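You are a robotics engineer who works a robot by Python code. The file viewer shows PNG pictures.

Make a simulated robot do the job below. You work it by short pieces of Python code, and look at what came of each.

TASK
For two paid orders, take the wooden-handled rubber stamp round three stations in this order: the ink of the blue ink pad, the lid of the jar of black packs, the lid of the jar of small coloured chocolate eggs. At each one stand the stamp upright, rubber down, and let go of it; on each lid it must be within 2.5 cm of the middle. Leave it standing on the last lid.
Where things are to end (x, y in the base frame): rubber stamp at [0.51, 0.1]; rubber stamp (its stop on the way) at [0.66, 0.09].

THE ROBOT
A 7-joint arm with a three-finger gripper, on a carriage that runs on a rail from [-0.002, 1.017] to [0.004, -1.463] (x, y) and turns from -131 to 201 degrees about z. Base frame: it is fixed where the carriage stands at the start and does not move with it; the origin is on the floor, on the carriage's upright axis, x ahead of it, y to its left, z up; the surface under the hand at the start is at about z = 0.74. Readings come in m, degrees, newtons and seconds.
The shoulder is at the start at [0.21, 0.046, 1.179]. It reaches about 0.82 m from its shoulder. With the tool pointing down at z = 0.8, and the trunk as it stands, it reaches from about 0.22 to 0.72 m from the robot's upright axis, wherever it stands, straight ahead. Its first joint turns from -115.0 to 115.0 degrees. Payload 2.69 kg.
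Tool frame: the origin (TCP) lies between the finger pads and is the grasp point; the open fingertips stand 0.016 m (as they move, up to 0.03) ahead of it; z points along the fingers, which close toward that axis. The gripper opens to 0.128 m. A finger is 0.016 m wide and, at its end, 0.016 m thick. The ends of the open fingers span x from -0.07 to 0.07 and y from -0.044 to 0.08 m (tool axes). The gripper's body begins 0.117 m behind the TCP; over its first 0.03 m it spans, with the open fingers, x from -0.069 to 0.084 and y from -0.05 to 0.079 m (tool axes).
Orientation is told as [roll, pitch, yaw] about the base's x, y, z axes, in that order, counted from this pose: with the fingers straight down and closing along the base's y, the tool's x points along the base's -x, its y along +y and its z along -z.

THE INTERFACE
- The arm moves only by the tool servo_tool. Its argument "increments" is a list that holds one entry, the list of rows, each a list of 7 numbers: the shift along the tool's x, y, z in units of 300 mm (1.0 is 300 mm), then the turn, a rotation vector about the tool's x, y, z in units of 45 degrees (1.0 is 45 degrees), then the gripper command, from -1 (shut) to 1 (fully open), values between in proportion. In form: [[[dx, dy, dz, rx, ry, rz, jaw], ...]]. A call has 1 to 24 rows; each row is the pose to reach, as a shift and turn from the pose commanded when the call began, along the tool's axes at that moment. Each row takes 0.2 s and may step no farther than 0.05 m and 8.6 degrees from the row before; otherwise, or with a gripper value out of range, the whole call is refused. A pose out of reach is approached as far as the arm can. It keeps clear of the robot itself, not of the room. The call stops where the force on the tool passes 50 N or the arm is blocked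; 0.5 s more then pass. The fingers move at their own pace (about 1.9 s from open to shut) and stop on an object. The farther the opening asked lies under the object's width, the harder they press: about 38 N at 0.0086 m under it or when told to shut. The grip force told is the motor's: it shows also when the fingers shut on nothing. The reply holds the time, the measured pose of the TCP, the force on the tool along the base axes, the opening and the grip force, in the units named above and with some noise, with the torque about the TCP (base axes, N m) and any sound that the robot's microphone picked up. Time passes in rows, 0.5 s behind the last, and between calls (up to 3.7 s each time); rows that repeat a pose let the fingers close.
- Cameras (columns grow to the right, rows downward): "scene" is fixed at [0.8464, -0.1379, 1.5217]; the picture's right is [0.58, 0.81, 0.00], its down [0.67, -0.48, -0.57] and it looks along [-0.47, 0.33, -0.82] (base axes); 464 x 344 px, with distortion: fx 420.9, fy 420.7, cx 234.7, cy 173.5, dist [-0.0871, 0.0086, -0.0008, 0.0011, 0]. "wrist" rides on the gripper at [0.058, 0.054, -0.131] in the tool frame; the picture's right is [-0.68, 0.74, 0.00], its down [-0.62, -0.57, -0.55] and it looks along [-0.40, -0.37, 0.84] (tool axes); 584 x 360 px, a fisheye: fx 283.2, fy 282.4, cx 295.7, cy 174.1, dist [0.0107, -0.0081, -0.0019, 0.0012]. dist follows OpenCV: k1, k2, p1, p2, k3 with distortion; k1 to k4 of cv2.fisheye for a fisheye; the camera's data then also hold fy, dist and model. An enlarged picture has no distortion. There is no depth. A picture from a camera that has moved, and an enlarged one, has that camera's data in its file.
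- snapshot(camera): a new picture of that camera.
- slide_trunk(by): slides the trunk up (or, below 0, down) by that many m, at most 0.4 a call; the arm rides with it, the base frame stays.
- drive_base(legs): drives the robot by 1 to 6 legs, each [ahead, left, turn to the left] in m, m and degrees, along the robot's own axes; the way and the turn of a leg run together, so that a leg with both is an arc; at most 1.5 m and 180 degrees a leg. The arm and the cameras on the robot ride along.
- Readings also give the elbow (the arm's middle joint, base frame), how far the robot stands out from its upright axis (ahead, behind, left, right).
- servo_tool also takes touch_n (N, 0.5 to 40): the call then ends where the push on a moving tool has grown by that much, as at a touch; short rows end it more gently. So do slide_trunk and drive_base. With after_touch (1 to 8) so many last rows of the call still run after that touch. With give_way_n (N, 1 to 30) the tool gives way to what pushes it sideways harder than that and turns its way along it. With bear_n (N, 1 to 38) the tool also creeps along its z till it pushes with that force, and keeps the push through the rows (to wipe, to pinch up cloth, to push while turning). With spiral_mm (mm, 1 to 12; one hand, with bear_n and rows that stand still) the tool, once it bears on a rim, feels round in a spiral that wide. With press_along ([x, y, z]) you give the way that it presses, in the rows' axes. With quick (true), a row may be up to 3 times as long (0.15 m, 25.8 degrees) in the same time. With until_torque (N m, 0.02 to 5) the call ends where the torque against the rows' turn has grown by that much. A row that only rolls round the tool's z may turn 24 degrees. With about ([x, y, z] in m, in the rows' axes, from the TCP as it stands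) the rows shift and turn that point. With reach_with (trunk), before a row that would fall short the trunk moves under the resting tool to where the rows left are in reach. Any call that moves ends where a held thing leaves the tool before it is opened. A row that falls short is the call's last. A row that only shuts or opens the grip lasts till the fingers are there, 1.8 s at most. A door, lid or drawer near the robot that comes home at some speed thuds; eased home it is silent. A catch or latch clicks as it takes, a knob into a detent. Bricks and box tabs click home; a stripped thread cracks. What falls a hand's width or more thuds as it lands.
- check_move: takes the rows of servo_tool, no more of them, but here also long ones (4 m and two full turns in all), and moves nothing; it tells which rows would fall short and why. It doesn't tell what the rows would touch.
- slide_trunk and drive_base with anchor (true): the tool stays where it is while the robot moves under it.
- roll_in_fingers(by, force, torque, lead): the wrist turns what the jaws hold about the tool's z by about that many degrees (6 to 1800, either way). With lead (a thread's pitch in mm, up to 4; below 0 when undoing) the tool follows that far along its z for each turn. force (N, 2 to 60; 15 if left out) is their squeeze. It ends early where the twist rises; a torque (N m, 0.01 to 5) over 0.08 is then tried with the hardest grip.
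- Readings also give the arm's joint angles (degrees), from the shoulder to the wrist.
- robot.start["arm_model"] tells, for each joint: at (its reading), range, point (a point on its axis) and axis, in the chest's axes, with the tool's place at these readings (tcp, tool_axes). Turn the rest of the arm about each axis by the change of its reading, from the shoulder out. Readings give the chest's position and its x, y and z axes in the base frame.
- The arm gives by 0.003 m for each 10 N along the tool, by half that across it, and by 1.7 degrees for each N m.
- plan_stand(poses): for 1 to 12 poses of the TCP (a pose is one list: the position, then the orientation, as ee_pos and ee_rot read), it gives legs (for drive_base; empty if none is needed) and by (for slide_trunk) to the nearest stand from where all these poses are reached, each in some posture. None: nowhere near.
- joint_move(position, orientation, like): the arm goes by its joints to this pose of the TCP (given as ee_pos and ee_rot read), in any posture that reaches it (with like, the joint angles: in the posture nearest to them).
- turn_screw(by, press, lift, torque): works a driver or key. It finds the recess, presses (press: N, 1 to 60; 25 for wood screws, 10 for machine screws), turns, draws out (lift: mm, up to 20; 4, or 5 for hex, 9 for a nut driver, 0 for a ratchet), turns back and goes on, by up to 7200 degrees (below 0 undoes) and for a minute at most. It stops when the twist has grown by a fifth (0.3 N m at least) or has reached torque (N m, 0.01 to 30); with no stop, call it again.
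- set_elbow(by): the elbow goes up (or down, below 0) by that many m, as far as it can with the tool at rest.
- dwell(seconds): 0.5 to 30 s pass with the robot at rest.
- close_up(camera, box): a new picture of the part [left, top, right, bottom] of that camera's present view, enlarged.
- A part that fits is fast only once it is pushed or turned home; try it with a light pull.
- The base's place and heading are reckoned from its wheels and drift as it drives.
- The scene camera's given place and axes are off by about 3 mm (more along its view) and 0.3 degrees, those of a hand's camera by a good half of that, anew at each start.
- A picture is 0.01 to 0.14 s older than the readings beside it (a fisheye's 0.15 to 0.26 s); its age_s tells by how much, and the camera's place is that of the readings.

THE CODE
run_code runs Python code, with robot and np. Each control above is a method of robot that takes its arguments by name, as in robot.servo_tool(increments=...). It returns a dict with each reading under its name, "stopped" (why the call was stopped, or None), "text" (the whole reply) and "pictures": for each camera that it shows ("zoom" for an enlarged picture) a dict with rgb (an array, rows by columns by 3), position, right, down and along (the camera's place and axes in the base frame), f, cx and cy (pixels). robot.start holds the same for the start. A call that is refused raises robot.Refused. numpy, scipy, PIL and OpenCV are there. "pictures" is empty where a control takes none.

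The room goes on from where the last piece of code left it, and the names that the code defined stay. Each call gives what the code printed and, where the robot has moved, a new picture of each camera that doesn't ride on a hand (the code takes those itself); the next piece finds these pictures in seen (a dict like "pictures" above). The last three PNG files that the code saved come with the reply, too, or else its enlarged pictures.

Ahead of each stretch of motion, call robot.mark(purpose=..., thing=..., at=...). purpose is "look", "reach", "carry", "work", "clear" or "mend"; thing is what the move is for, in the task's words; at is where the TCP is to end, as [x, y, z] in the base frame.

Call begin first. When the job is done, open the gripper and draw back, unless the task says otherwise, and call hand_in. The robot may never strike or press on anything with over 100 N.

Request:
begin()

```text
The code runs in /workdir/runs/start0.
clock: 0.0
ee_pos: [0.5423, 0.2371, 1.1355]
ee_rot: [0.0, 0.0, 0.0]
ft_force: [-0.1, 0.6, 0.0]
wrist_torque: [0.0, 0.0, 0.03]
gripper_width: 0.1279
finger_force: 0.0
joint angles: [-17.0, -13.0, 24.2, 82.2, -25.6, 87.5, 4.3]
elbow: [0.3397, 0.1177, 1.4461]
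trunk travel left (down, up): [-0.816, 0.174]
robot x, y, heading: [0.0009, -0.0034, 0.1]
stands out: [0.622, 0.218, 1.228, 1.673]
chest position: [-0.0, -0.0001, 1.1999]
chest axes: [[1.0, 0.0, 0.0], [0.0, 1.0, 0.0], [0.0, 0.0, 1.0]]
at 0 s; pictures: scene
```

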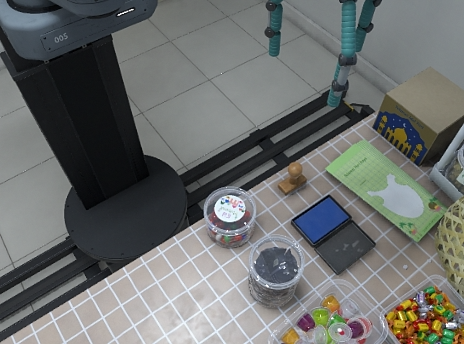

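```python
from PIL import Image
import cv2, json
print({k:v for k,v in robot.start.items() if k not in('pictures',)})
p=robot.start['pictures']['scene']; print({k:v for k,v in p.items() if k!='rgb'})
z=robot.close_up(camera='scene',box=[190,140,390,320]); zz=z['pictures']['zoom']; print({k:v for k,v in zz.items() if k!='rgb'}, zz['rgb'].shape)
Image.fromarray(zz['rgb']).save('z1.png')
z2=robot.close_up(camera='scene',box=[262,150,326,206])['pictures']['zoom']; print({k:v for k,v in z2.items() if k!='rgb'}, z2['rgb'].shape)
Image.fromarray(z2['rgb']).save('z2.png')
w=robot.snapshot(camera='wrist')['pictures']['wrist']; print({k:v for k,v in w.items() if k!='rgb'})
Image.fromarray(w['rgb']).save('w0.png')
```

```text
{'stopped': None, 'text': 'clock: 0.0\nee_pos: [0.5423, 0.2371, 1.1355]\nee_rot: [0.0, 0.0, 0.0]\nft_force: [-0.1, 0.6, 0.0]\nwrist_torque: [0.0, 0.0, 0.03]\ngripper_width: 0.1279\nfinger_force: 0.0\njoint angles: [-17.0, -13.0, 24.2, 82.2, -25.6, 87.5, 4.3]\nelbow: [0.3397, 0.1177, 1.4461]\ntrunk travel left (down, up): [-0.816, 0.174]\nrobot x, y, heading: [0.0009, -0.0034, 0.1]\nstands out: [0.622, 0.218, 1.228, 1.673]\nchest position: [-0.0, -0.0001, 1.1999]\nchest axes: [[1.0, 0.0, 0.0], [0.0, 1.0, 0.0], [0.0, 0.0, 1.0]]', 'clock': 0.0, 'ee_pos': [0.5423, 0.2371, 1.1355], 'ee_rot': [0.0, 0.0, 0.0], 'ft_force': [-0.1, 0.6, 0.0], 'wrist_torque': [0.0, 0.0, 0.03], 'gripper_width': 0.1279, 'finger_force': 0.0, 'joint angles': [-17.0, -13.0, 24.2, 82.2, -25.6, 87.5, 4.3], 'elbow': [0.3397, 0.1177, 1.4461], 'trunk travel left (down, up)': [-0.816, 0.174], 'robot x, y, heading': [0.0009, -0.0034, 0.1], 'stands out': [0.622, 0.218, 1.228, 1.673], 'chest position': [-0.0, -0.0001, 1.1999], 'chest axes': [[1.0, 0.0, 0.0], [0.0, 1.0, 0.0], [0.0, 0.0, 1.0]], 'arm_model':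 {'at': [-16.96, -12.97, 24.18, 82.22, -25.6, 87.54, 4.34], 'range': [[-112.0, 112.0], [-135.0, 135.0], [-18.0, 155.0], [2.0, 147.0], [-164.0, 164.0], [-164.0, 164.0], [-172.0, 172.0]], 'point': [[0.06, 0.0, -0.1], [0.2102, 0.0458, -0.02], [0.2102, 0.0458, 0.0], [0.3399, 0.1205, 0.2476], [0.4105, 0.1611, 0.2603], [0.5423, 0.237, 0.2155], [0.5423, 0.237, 0.1455]], 'axis': [[0.0, 0.0, -1.0], [0.0, 0.0, -1.0], [-0.4989, 0.8666, 0.0], [-0.4989, 0.8666, 0.0], [0.8314, 0.4786, -0.2824], [-0.0653, 0.8635, -0.5001], [0.0, 0.0001, -1.0]], 'slides': [False, False, False, False, False, False, False], 'tcp': [0.5423, 0.237, -0.0645], 'tool_axes': [[-1.0, 0.0001, 0.0], [0.0001, 1.0, 0.0001], [0.0, 0.0001, -1.0]]}}
{'position': array([ 0.8464, -0.1379,  1.5217]), 'right': array([0.5831, 0.8124, 0.    ]), 'down': array([ 0.6657, -0.4779, -0.5731]), 'along': array([-0.4656,  0.3342, -0.8195]), 'f': 420.9, 'cx': 234.7, 'cy': 173.5, 'fy': 420.7, 'dist': array([-0.0871,  0.0086, -0.0008,  0.0011,  0.    ]), 'model': 'radial', 'age_s': 0.05}
{'position': array([ 0.8464, -0.1379,  1.5217]), 'right': array([0.5831, 0.8124, 0.    ]), 'down': array([ 0.6657, -0.4779, -0.5731]), 'along': array([-0.4656,  0.3342, -0.8195]), 'f': 796.6, 'cx': 124.5, 'cy': 63.9, 'age_s': 0.05} (348, 464, 3)
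{'position': array([ 0.8464, -0.1379,  1.5217]), 'right': array([0.5831, 0.8124, 0.    ]), 'down': array([ 0.6657, -0.4779, -0.5731]), 'along': array([-0.4656,  0.3342, -0.8195]), 'f': 2603.3, 'cx': -136.0, 'cy': 145.5, 'age_s': 0.05} (348, 464, 3)
{'position': array([0.4844, 0.2905, 1.2652]), 'right': array([0.6773, 0.7358, 0.0019]), 'down': array([ 0.6147, -0.5672,  0.5481]), 'along': array([ 0.4043, -0.3701, -0.8364]), 'f': 283.2, 'cx': 295.7, 'cy': 174.1, 'fy': 282.4, 'dist': array([ 0.0107, -0.0081, -0.0019,  0.0012]), 'model': 'fisheye', 'age_s': 0.193}
at 0 s; pictures: z1.png, z2.png, w0.png
```

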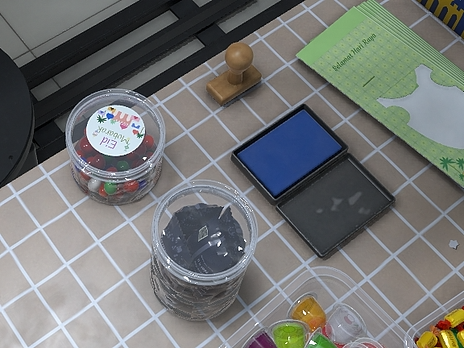

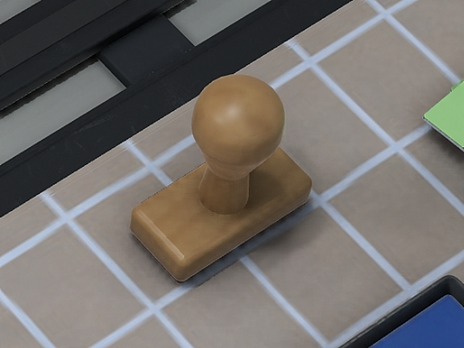

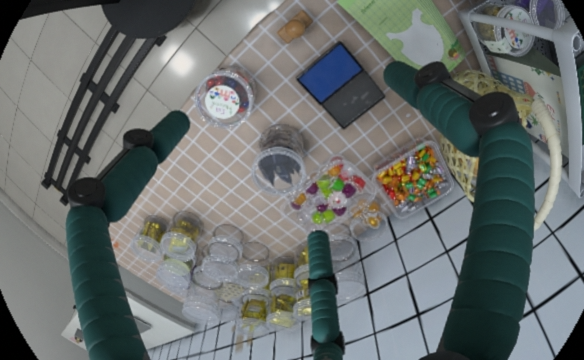

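```python
def cu(cam,box,name=None,scale=2):
    z=robot.close_up(camera=cam,box=box)['pictures']['zoom']
    if name:
        im=Image.fromarray(z['rgb']); im=im.resize((im.width*scale,im.height*scale),Image.BICUBIC); im.save(name)
    print(name,{k:v for k,v in z.items() if k!='rgb'},z['rgb'].shape)
    return z
S_st=cu('scene',[262,152,326,200],'a.png')
W_st=cu('wrist',[260,0,332,54],'b.png')
W_all=cu('wrist',[180,0,400,210],'c.png')
```

```text
a.png {'position': array([ 0.8464, -0.1379,  1.5217]), 'right': array([0.5831, 0.8124, 0.    ]), 'down': array([ 0.6657, -0.4779, -0.5731]), 'along': array([-0.4656,  0.3342, -0.8195]), 'f': 3036.7, 'cx': -197.2, 'cy': 155.7, 'age_s': 0.05} (348, 464, 3)
b.png {'position': array([0.4844, 0.2905, 1.2652]), 'right': array([0.6773, 0.7358, 0.0019]), 'down': array([ 0.6147, -0.5672,  0.5481]), 'along': array([ 0.4043, -0.3701, -0.8364]), 'f': 1994.5, 'cx': 289.5, 'cy': 1451.1, 'age_s': 0.193} (584, 584, 3)
c.png {'position': array([0.4844, 0.2905, 1.2652]), 'right': array([0.6773, 0.7358, 0.0019]), 'down': array([ 0.6147, -0.5672,  0.5481]), 'along': array([ 0.4043, -0.3701, -0.8364]), 'f': 616.6, 'cx': 308.9, 'cy': 483.5, 'age_s': 0.193} (584, 584, 3)
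at 0 s; pictures: a.png, b.png, c.png
```

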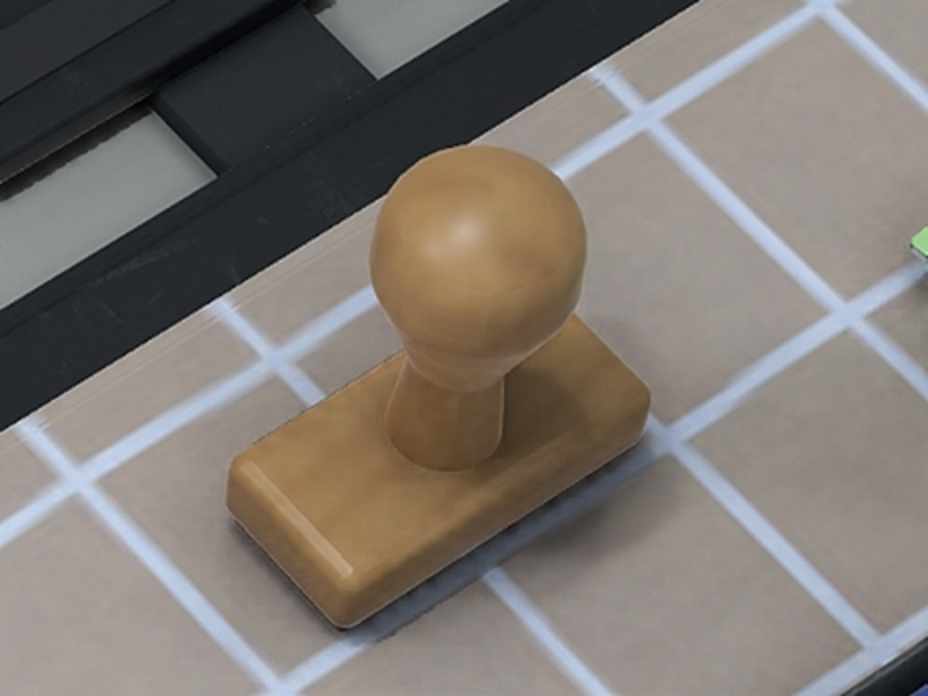

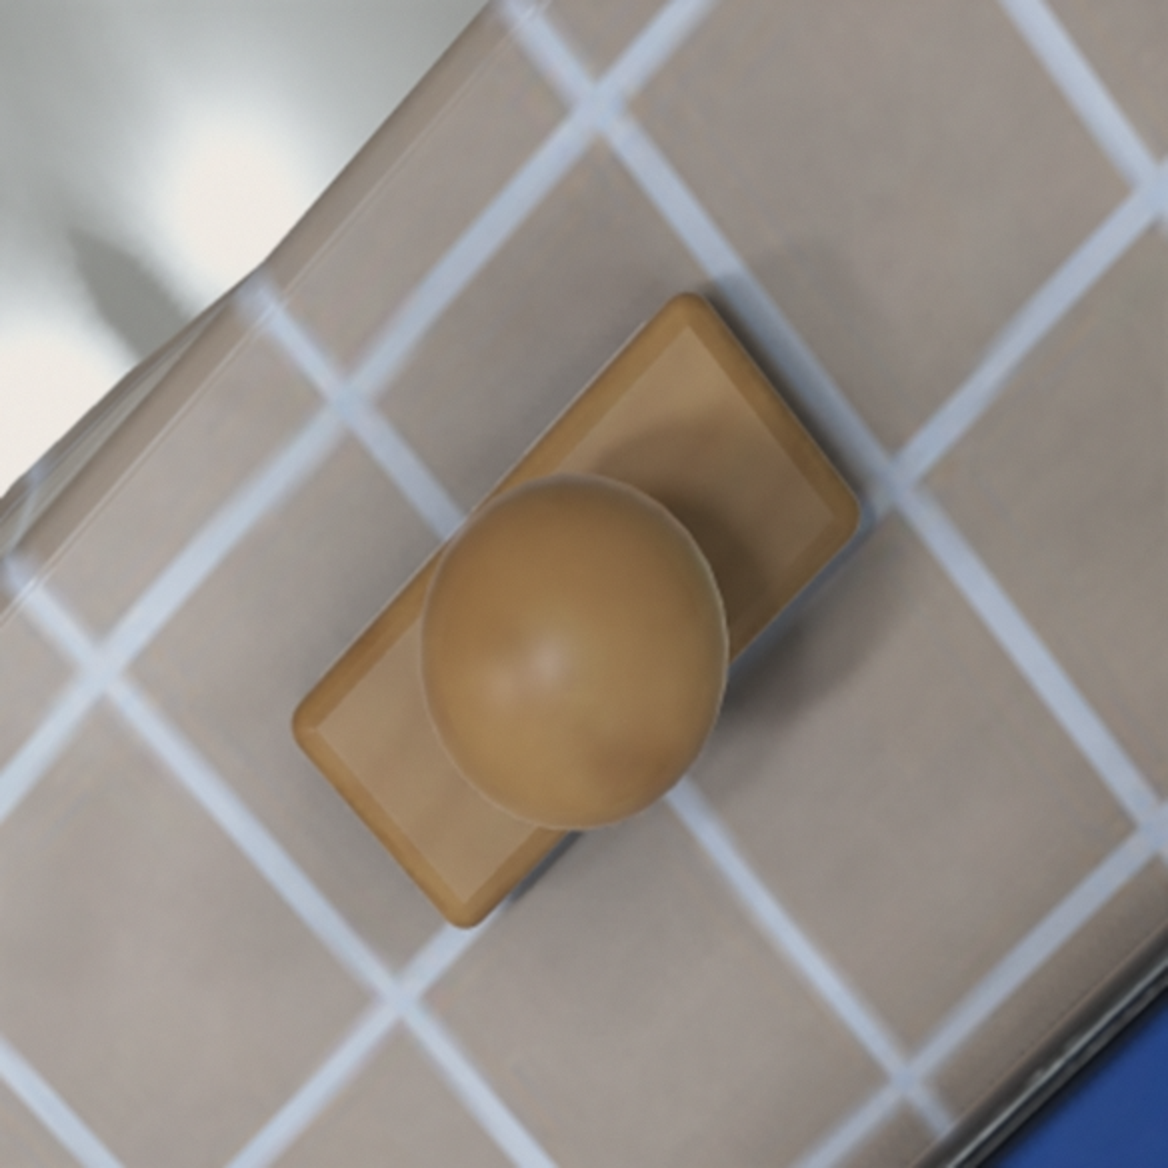

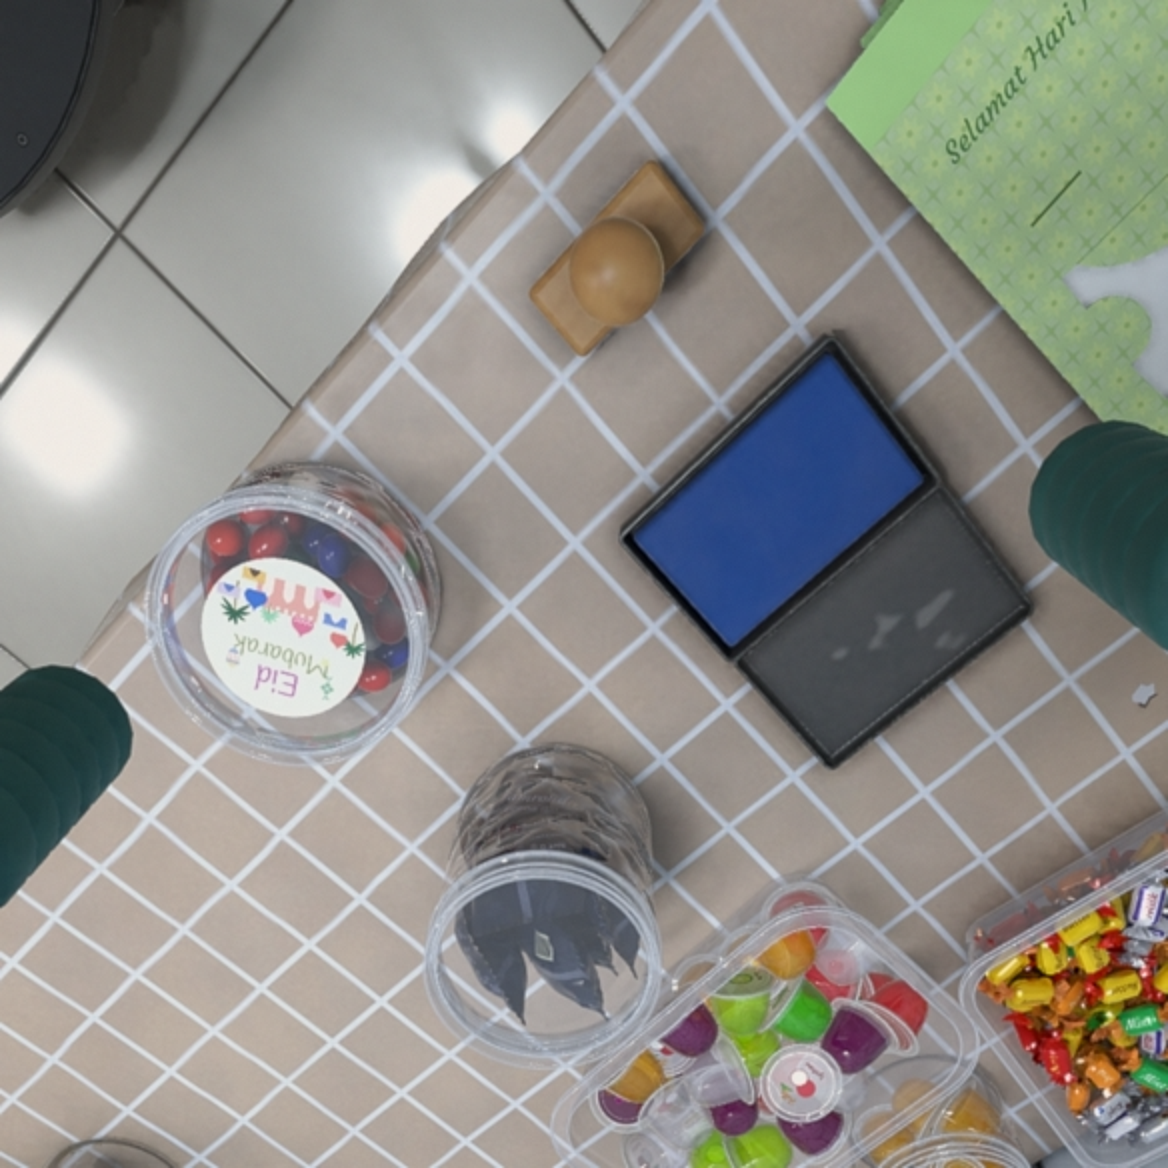

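```python
def ray(c,u,v,s=2):
    u=(u+0.5)/s-0.5; v=(v+0.5)/s-0.5
    d=c['along']+c['right']*(u-c['cx'])/c['f']+c['down']*(v-c['cy'])/c['f']
    return np.array(c['position']),d/np.linalg.norm(d)
def tri(*rs):
    A=np.zeros((3,3));b=np.zeros(3)
    for o,d in rs:
        M=np.eye(3)-np.outer(d,d);A+=M;b+=M@o
    p=np.linalg.solve(A,b)
    return p.round(4),[round(float(np.linalg.norm(np.cross(p-o,d))),4) for o,d in rs]
def onz(r,z):
    o,d=r; return o+d*(z-o[2])/d[2]
def proj(c,p,s=2):
    q=np.array(p)-c['position']; 
    u=c['cx']+c['f']*(q@c['right'])/(q@c['along']); v=c['cy']+c['f']*(q@c['down'])/(q@c['along'])
    return np.array([(u+0.5)*s-0.5,(v+0.5)*s-0.5])
print('knob',tri(ray(S_st,478,250),ray(W_st,575,651)))
for a,b in [((648,115),(598,105)),((275,358),(345,402)),((78,480),(100,672)),((672,438),(895,485)),((848,315),(1155,190)),((878,660),(1158,835)),((280,692),(400,1000))]:
    print('grid',tri(ray(S_st,*a),ray(W_st,*b)))
print('top corner', tri(ray(S_st,350,574),ray(W_st,465,902)),tri(ray(S_st,248,463),ray(W_st,315,728)))
S_j1=cu('scene',[196,180,266,254],'a.png')
S_j2=cu('scene',[238,228,314,314],'b.png')
S_pad=cu('scene',[284,188,382,280],'c.png')
```

```text
knob (array([0.5048, 0.2678, 0.8013]), [0.0033, 0.0033])
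grid (array([0.4819, 0.3083, 0.782 ]), [0.0088, 0.0088])
grid (array([0.4727, 0.2628, 0.7397]), [0.0031, 0.0031])
grid (array([0.4725, 0.2236, 0.7393]), [0.003, 0.003])
grid (array([0.5204, 0.3027, 0.741 ]), [0.0031, 0.0031])
grid (array([0.5186, 0.3412, 0.7402]), [0.0031, 0.0031])
grid (array([0.5683, 0.3025, 0.7392]), [0.0034, 0.0034])
grid (array([0.5205, 0.2248, 0.7396]), [0.0033, 0.0033])
top corner (array([0.517 , 0.2394, 0.755 ]), [0.0033, 0.0033]) (array([0.4929, 0.2392, 0.7554]), [0.0032, 0.0032])
a.png {'position': array([ 0.8464, -0.1379,  1.5217]), 'right': array([0.5831, 0.8124, 0.    ]), 'down': array([ 0.6657, -0.4779, -0.5731]), 'along': array([-0.4656,  0.3342, -0.8195]), 'f': 1968.2, 'cx': 249.3, 'cy': -30.5, 'age_s': 0.05} (348, 464, 3)
b.png {'position': array([ 0.8464, -0.1379,  1.5217]), 'right': array([0.5831, 0.8124, 0.    ]), 'down': array([ 0.6657, -0.4779, -0.5731]), 'along': array([-0.4656,  0.3342, -0.8195]), 'f': 1667.1, 'cx': 66.5, 'cy': -216.5, 'age_s': 0.05} (348, 464, 3)
c.png {'position': array([ 0.8464, -0.1379,  1.5217]), 'right': array([0.5831, 0.8124, 0.    ]), 'down': array([ 0.6657, -0.4779, -0.5731]), 'along': array([-0.4656,  0.3342, -0.8195]), 'f': 1562.0, 'cx': -137.2, 'cy': -54.1, 'age_s': 0.05} (348, 464, 3)
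at 0 s; pictures: a.png, b.png, c.png
```

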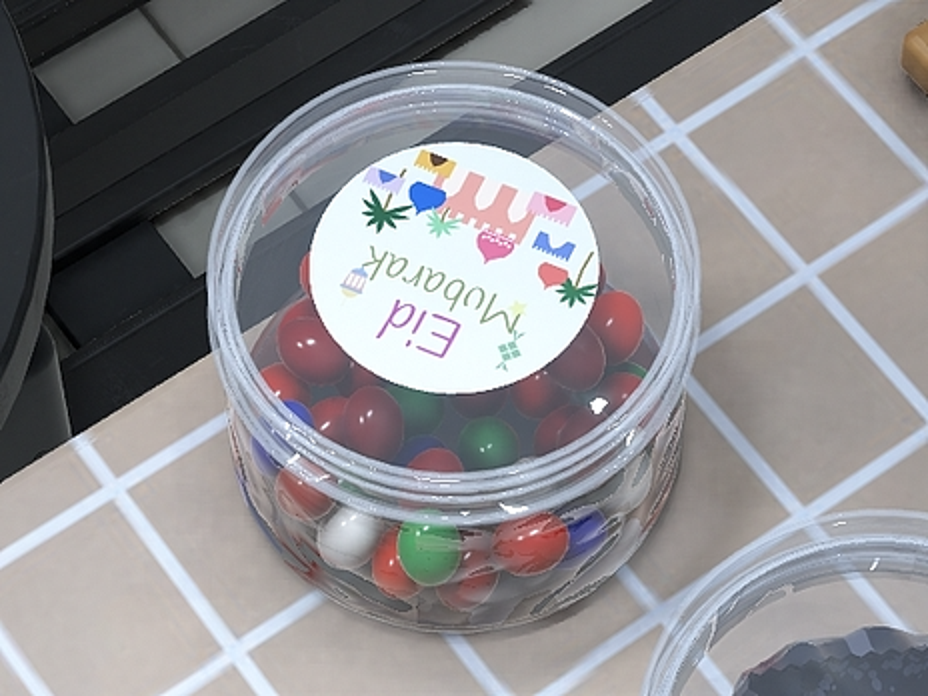

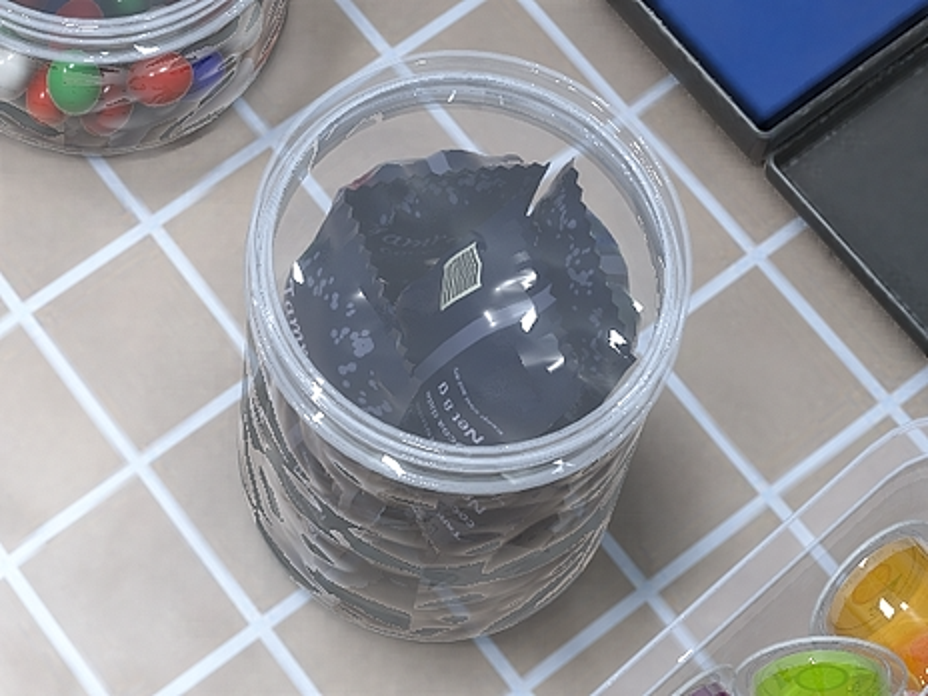

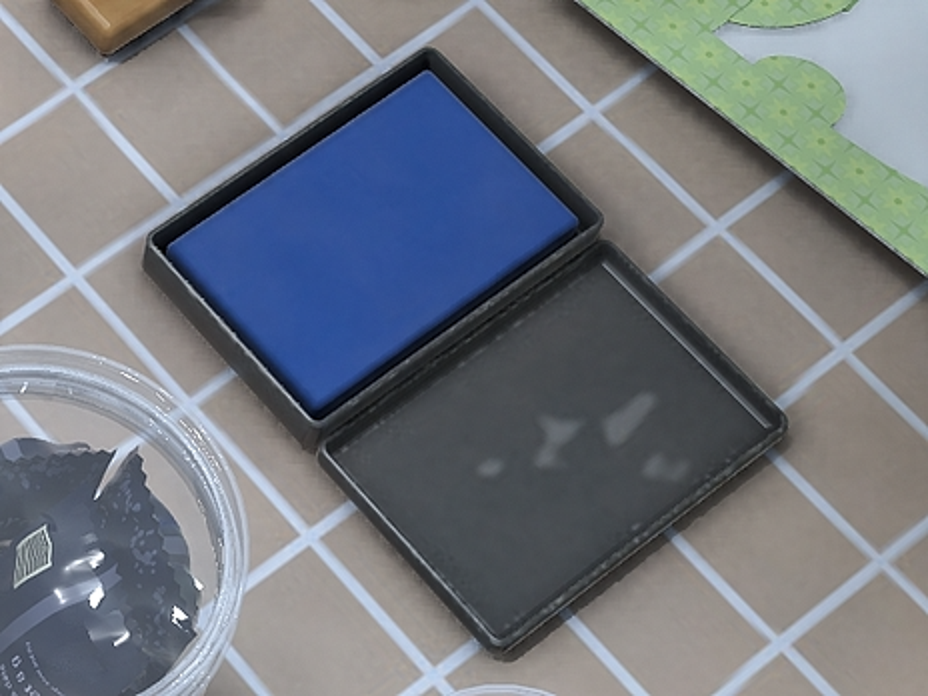

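```python
W_j1=cu('wrist',[188,60,262,134],'a.png')
W_j2=cu('wrist',[243,120,319,200],'b.png')
W_pad=cu('wrist',[292,36,388,132],'c.png')
```

```text
a.png {'position': array([0.4844, 0.2905, 1.2652]), 'right': array([0.6773, 0.7358, 0.0019]), 'down': array([ 0.6147, -0.5672,  0.5481]), 'along': array([ 0.4043, -0.3701, -0.8364]), 'f': 1905.1, 'cx': 809.9, 'cy': 857.0, 'age_s': 0.193} (584, 584, 3)
b.png {'position': array([0.4844, 0.2905, 1.2652]), 'right': array([0.6773, 0.7358, 0.0019]), 'down': array([ 0.6147, -0.5672,  0.5481]), 'along': array([ 0.4043, -0.3701, -0.8364]), 'f': 2019.8, 'cx': 400.1, 'cy': 395.9, 'age_s': 0.193} (584, 584, 3)
c.png {'position': array([0.4844, 0.2905, 1.2652]), 'right': array([0.6773, 0.7358, 0.0019]), 'down': array([ 0.6147, -0.5672,  0.5481]), 'along': array([ 0.4043, -0.3701, -0.8364]), 'f': 1451.6, 'cx': 35.1, 'cy': 802.0, 'age_s': 0.193} (584, 584, 3)
at 0 s; pictures: a.png, b.png, c.png
```

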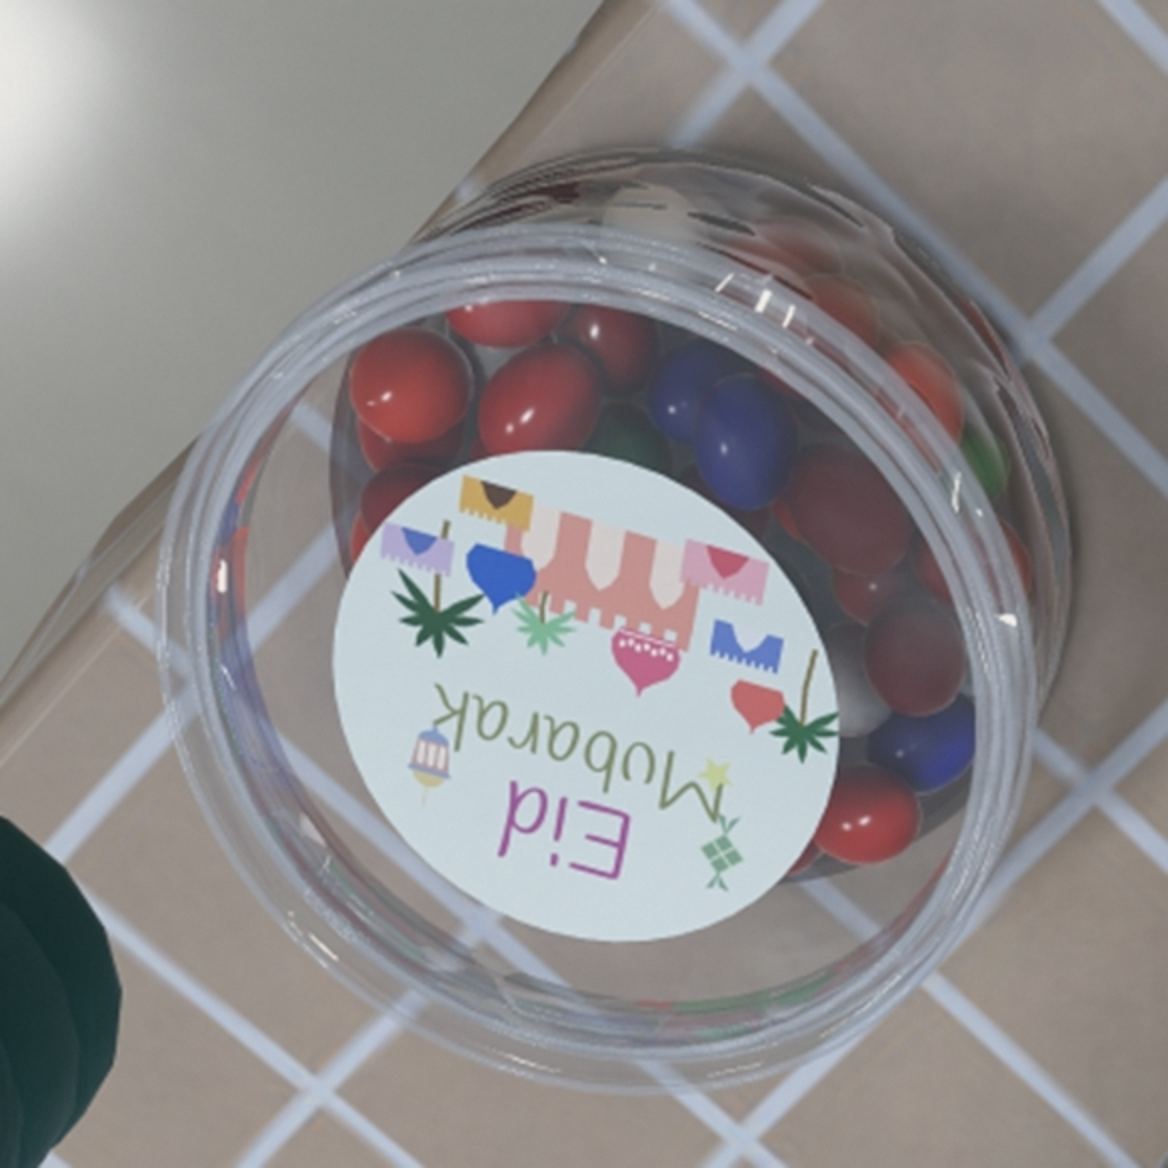

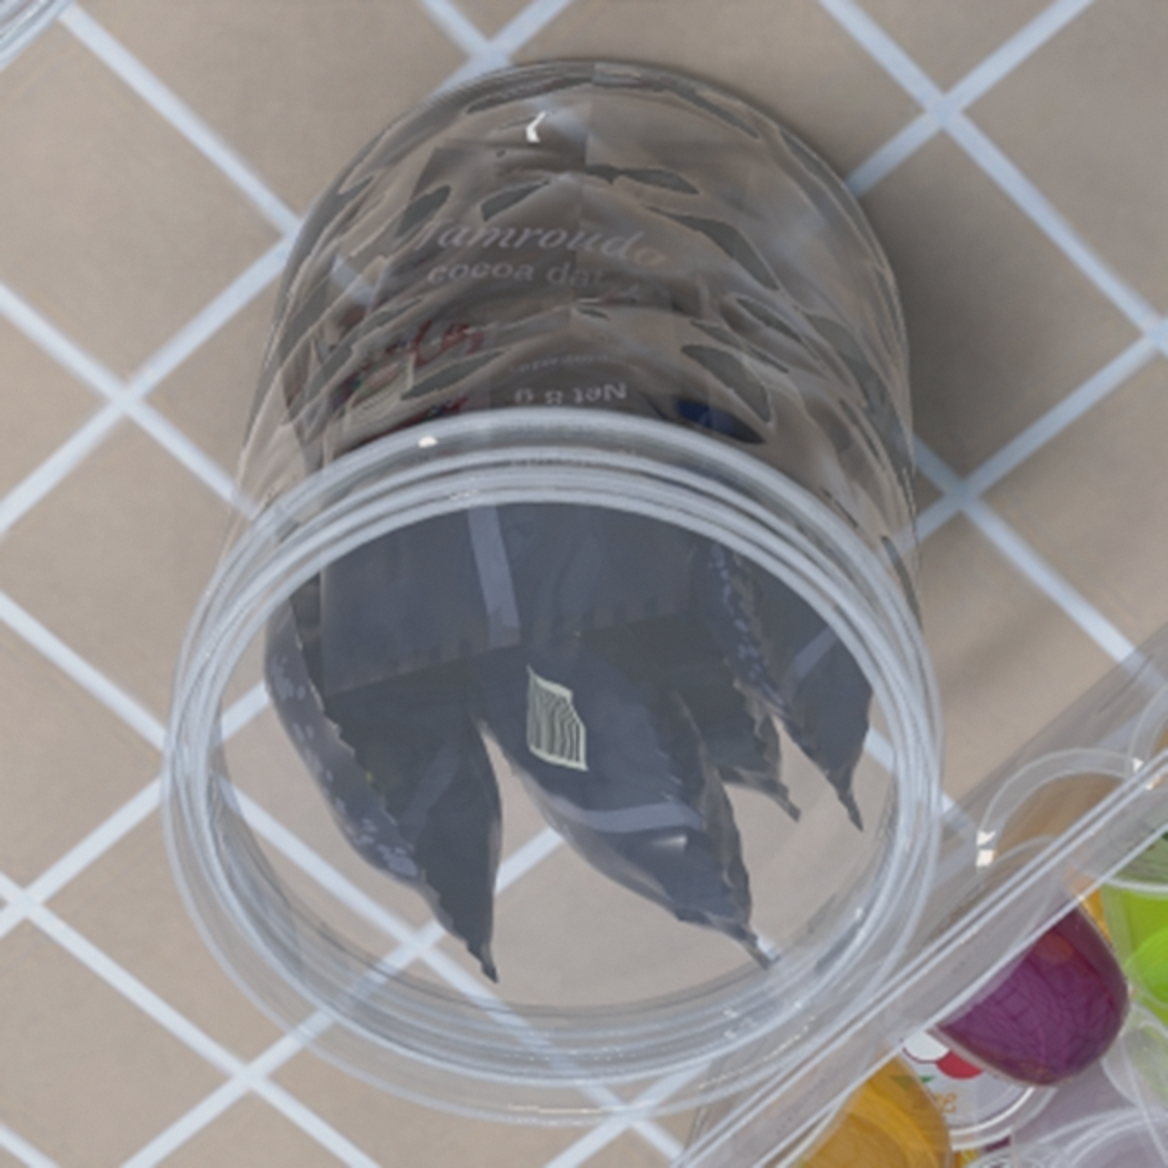

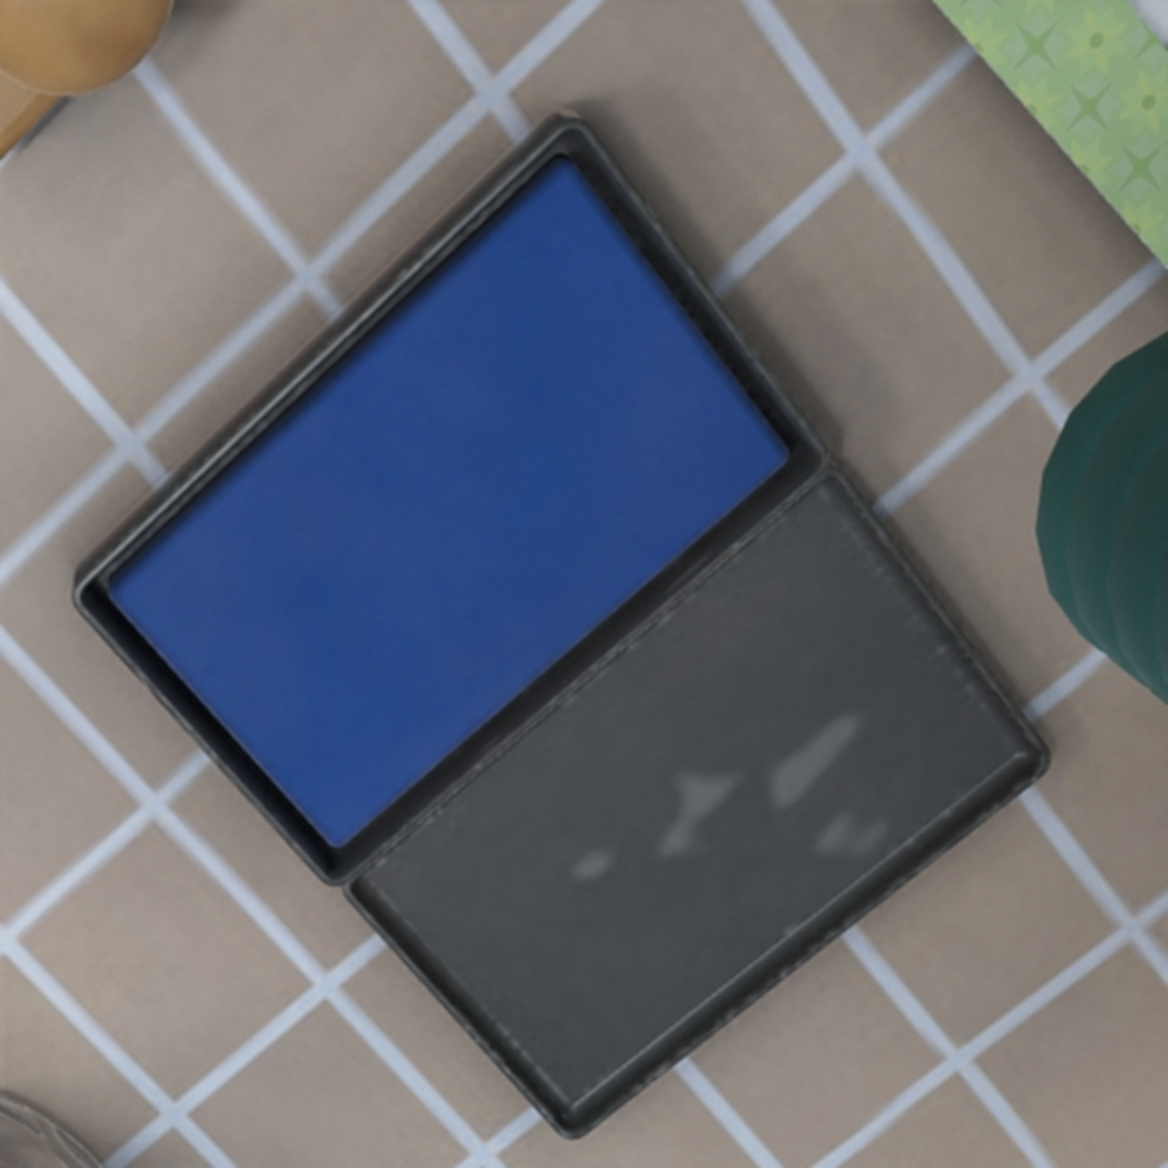

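```python
from scipy.optimize import least_squares
pc=[]
for a,b in [((428,68),(563,153)),((581,223),(791,456)),((312,410),(338,850)),((165,248),(108,593))]:
    r=tri(ray(S_pad,*a),ray(W_pad,*b)); print('pad',r, onz(ray(W_pad,*b),r[0][2]).round(4)); pc.append(r[0])
print(np.mean(pc,0))
for a,b in [((428,49),(567,122)),((320,424),(335,882)),((148,238),(76,597))]:
    print('rim',tri(ray(S_pad,*a),ray(W_pad,*b)))
for a,b in [((486,264),(640,695)),((386,211),(437,619)),((576,291),(802,731)),((443,358),(620,878)),((455,268),(587,696))]:
    r=tri(ray(S_j1,*a),ray(W_j1,*b));print('j1',r,onz(ray(W_j1,*b),r[0][2]).round(4))
# jar 2: top rim circle, far half in each
sp=[(262,190),(300,120),(360,72),(465,50),(560,72),(640,135),(685,220),(691,280)]
wp=[(163,790),(190,900),(280,1020),(420,1100),(570,1123),(720,1095),(860,1000),(935,850)]
def res(x):
    r=[]
    for c,ps,off in((S_j2,sp,1),(W_j2,wp,-1)):
        for q in ps:
            p=onz(ray(c,*q),x[2]); r.append(np.hypot(p[0]-x[0]-off*x[4]*0.76,p[1]-x[1]-off*x[4]*0.65)-x[3])
    return r
f=least_squares(res,[0.66,0.09,0.86,0.045,0]);print(f.x.round(4),np.round(f.fun,4))
# stamp
for b in [(688,325),(828,512),(465,902),(315,728)]: print(onz(ray(W_st,*b),0.7552).round(4))
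for b in [(688,288),(866,517),(465,935),(287,720)]: print('outer',onz(ray(W_st,*b),0.751).round(4))
k=np.array([0.5048,0.2678,0.8013])
print('knob dia', 216/2/S_st['f']*((k-S_st['position'])@S_st['along']))
print([onz(ray(W_st,*b),0.8013).round(4) for b in [(422,640),(728,660),(575,474),(575,829)]])
# profile in scene
o=onz(ray(S_st,478,250),0.8013);print(o)
for z in np.arange(0.74,0.83,0.005): print(round(z,3),proj(S_st,[o[0],o[1],z]).round())
```

```text
pad (array([0.5801, 0.3062, 0.7533]), [0.0027, 0.0027]) [0.5821 0.3081 0.7533]
pad (array([0.6424, 0.3063, 0.7531]), [0.0029, 0.0029]) [0.6445 0.3084 0.7531]
pad (array([0.6422, 0.207 , 0.7533]), [0.0036, 0.0036]) [0.6449 0.2095 0.7533]
pad (array([0.5811, 0.2069, 0.7524]), [0.0033, 0.0033]) [0.5836 0.2091 0.7524]
[0.61145  0.2566   0.753025]
rim (array([0.5764, 0.3092, 0.756 ]), [0.0029, 0.0029])
rim (array([0.6464, 0.2041, 0.7559]), [0.0024, 0.0024])
rim (array([0.5773, 0.2032, 0.7564]), [0.0032, 0.0032])
j1 (array([0.5122, 0.1019, 0.8145]), [0.0028, 0.0028]) [0.5144 0.1037 0.8145]
j1 (array([0.4901, 0.0918, 0.8155]), [0.0027, 0.0027]) [0.4922 0.0936 0.8155]
j1 (array([0.5284, 0.1131, 0.815 ]), [0.0027, 0.0027]) [0.5305 0.1148 0.815 ]
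j1 (array([0.5252, 0.082 , 0.8145]), [0.003, 0.003]) [0.5275 0.0839 0.8145]
j1 (array([0.5083, 0.0965, 0.8128]), [0.0026, 0.0026]) [0.5103 0.0982 0.8128]
[ 0.6584  0.0877  0.8651  0.0458 -0.0026] [-0.0001 -0.0001  0.0003  0.      0.0001 -0.0003 -0.      0.0002  0.0002
 -0.0002 -0.0002  0.0001  0.0001  0.0001 -0.0002  0.    ]
[0.4953 0.2975 0.7552]
[0.5186 0.2974 0.7552]
[0.5195 0.2415 0.7552]
[0.4953 0.2412 0.7552]
outer [0.4929 0.2998 0.751 ]
outer [0.5221 0.3002 0.751 ]
outer [0.5223 0.2387 0.751 ]
outer [0.4927 0.2391 0.751 ]
knob dia 0.0314750168274772
[array([0.4961, 0.2592, 0.8013]), array([0.5184, 0.2808, 0.8013]), array([0.496 , 0.2804, 0.8013]), array([0.5191, 0.259 , 0.8013])]
[0.50227394 0.26556847 0.8013    ]
0.74 [431. 481.]
0.745 [435. 463.]
0.75 [439. 445.]
0.755 [442. 427.]
0.76 [446. 409.]
0.765 [450. 390.]
0.77 [453. 371.]
0.775 [457. 352.]
0.78 [461. 333.]
0.785 [465. 314.]
0.79 [469. 294.]
0.795 [473. 275.]
0.8 [477. 255.]
0.805 [481. 235.]
0.81 [485. 215.]
0.815 [489. 195.]
0.82 [493. 174.]
0.825 [498. 153.]
at 0 s; pictures: none, as the robot has not moved
```

```python
from scipy.spatial.transform import Rotation as Rot
S_f=cu('scene',[250,0,400,115],'a.png')
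R0=np.diag([-1.,1,-1])
cmd=np.array(robot.start['ee_pos'])
def jaw(w): return float(np.clip(2*w/0.128-1,-1,1))
def mk(points,ws,frm):
    return [[list(map(float,(R0.T@(np.array(p)-frm))/0.3))+[0.,0.,0.,jaw(w)] for p,w in zip(points,ws)]]
pts=[[0.506,0.269,0.87],[0.506,0.269,0.80],[0.506,0.269,0.85],[0.612,0.257,0.85],[0.612,0.257,0.81],[0.612,0.257,0.96],[0.659,0.088,0.96],[0.659,0.088,0.92],[0.659,0.088,0.96],[0.509,0.097,0.96],[0.509,0.097,0.87],[0.509,0.097,1.02]]
print(robot.check_move(increments=mk(pts,[0.07]*len(pts),cmd))['text'])
```

```text
a.png {'position': array([ 0.8464, -0.1379,  1.5217]), 'right': array([0.5831, 0.8124, 0.    ]), 'down': array([ 0.6657, -0.4779, -0.5731]), 'along': array([-0.4656,  0.3342, -0.8195]), 'f': 1223.5, 'cx': -37.1, 'cy': 518.2, 'age_s': 0.05} (348, 464, 3)
every row is in reach
at 0 s; pictures: scene, a.png
```

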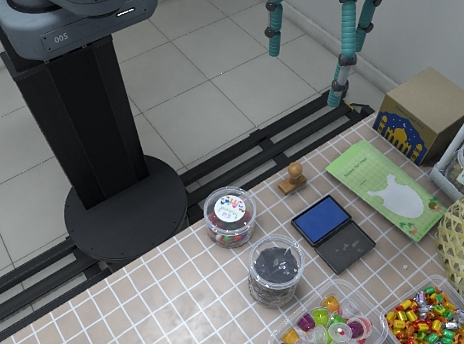

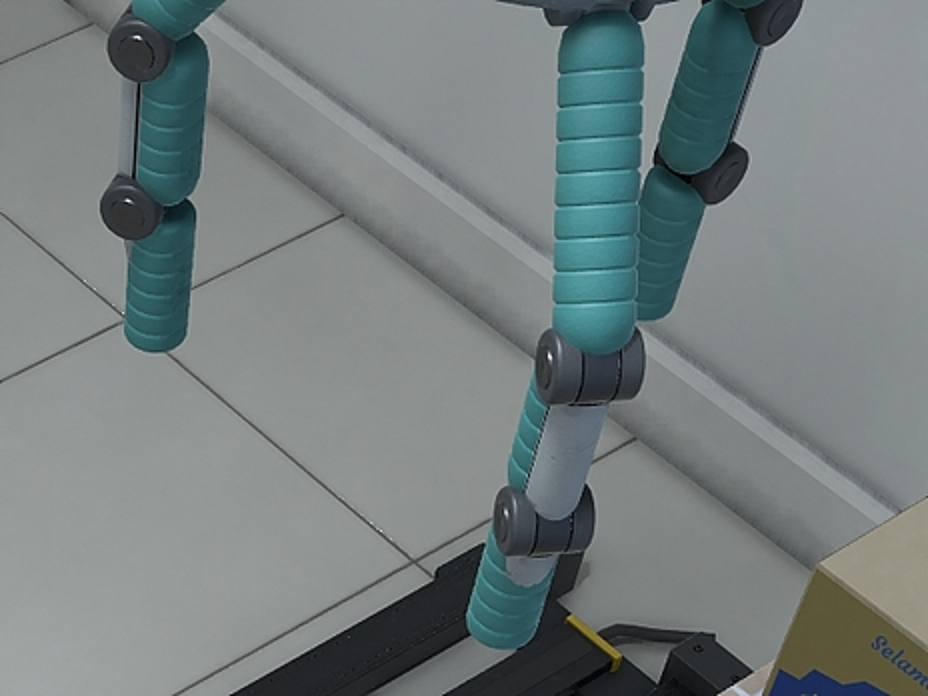

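```python
def brief(r): print({k:r.get(k) for k in('stopped','clock','ee_pos','ee_rot','ft_force','wrist_torque','gripper_width','finger_force')}); [print('  >',l) for l in r['text'].split('\n') if l.split(':')[0] not in('clock','ee_pos','ee_rot','ft_force','wrist_torque','gripper_width','finger_force','joint angles','elbow','trunk travel left (down, up)','robot x, y, heading','stands out','chest position','chest axes')]
def bez(ctrl,n):
    ctrl=np.array(ctrl,float); t=np.linspace(0,1,400)[:,None]
    from math import comb
    m=len(ctrl)-1
    P=sum(comb(m,i)*t**i*(1-t)**(m-i)*ctrl[i] for i in range(m+1))
    s=np.r_[0,np.cumsum(np.linalg.norm(np.diff(P,axis=0),axis=1))]
    u=(1-np.cos(np.pi*np.arange(1,n+1)/n))/2*s[-1]
    return np.stack([np.interp(u,s,P[:,i]) for i in range(3)],1)
def go(points,ws,**kw):
    global cmd,last
    if np.isscalar(ws): ws=[ws]*len(points)
    last=robot.servo_tool(increments=mk(points,ws,cmd),**kw)
    cmd=np.array(last['ee_pos']) if last['stopped'] else np.array(points[-1],float)
    brief(last); return last
tgt=np.array([0.506,0.269,0.865])
robot.mark(purpose='reach',thing='rubber stamp',at=[0.506,0.269,0.802])
P=bez([cmd,[0.506,0.269,0.98],tgt],11)
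go(P,np.linspace(0.128,0.066,12)[1:])
w=robot.snapshot(camera='wrist')['pictures']['wrist']; Image.fromarray(w['rgb']).resize((1168,720),Image.BICUBIC).save('a.png')
W2=cu('wrist',[216,50,376,210],'b.png')
S2=cu('scene',[250,100,350,205],'c.png')
```

```text
{'stopped': None, 'clock': 2.7, 'ee_pos': [0.5068, 0.2694, 0.8642], 'ee_rot': [-0.1, 0.3, 0.2], 'ft_force': [0.4, -0.4, -0.3], 'wrist_torque': [0.02, -0.01, 0.0], 'gripper_width': 0.0661, 'finger_force': 0.1}
  > joints allow a turn about the tool's z of: [150.0, -200.0]
b.png {'position': array([0.448 , 0.3222, 0.9978]), 'right': array([ 0.6747,  0.7381, -0.0034]), 'down': array([ 0.62  , -0.5642,  0.5453]), 'along': array([ 0.4005, -0.3699, -0.8383]), 'f': 940.6, 'cx': 290.8, 'cy': 457.3, 'age_s': 0.185} (584, 584, 3)
c.png {'position': array([ 0.8464, -0.1379,  1.5217]), 'right': array([0.5831, 0.8124, 0.    ]), 'down': array([ 0.6657, -0.4779, -0.5731]), 'along': array([-0.4656,  0.3342, -0.8195]), 'f': 1382.7, 'cx': 15.9, 'cy': 243.5, 'age_s': 0.042} (348, 464, 3)
at 3 s; pictures: scene, a.png, b.png, c.png
```

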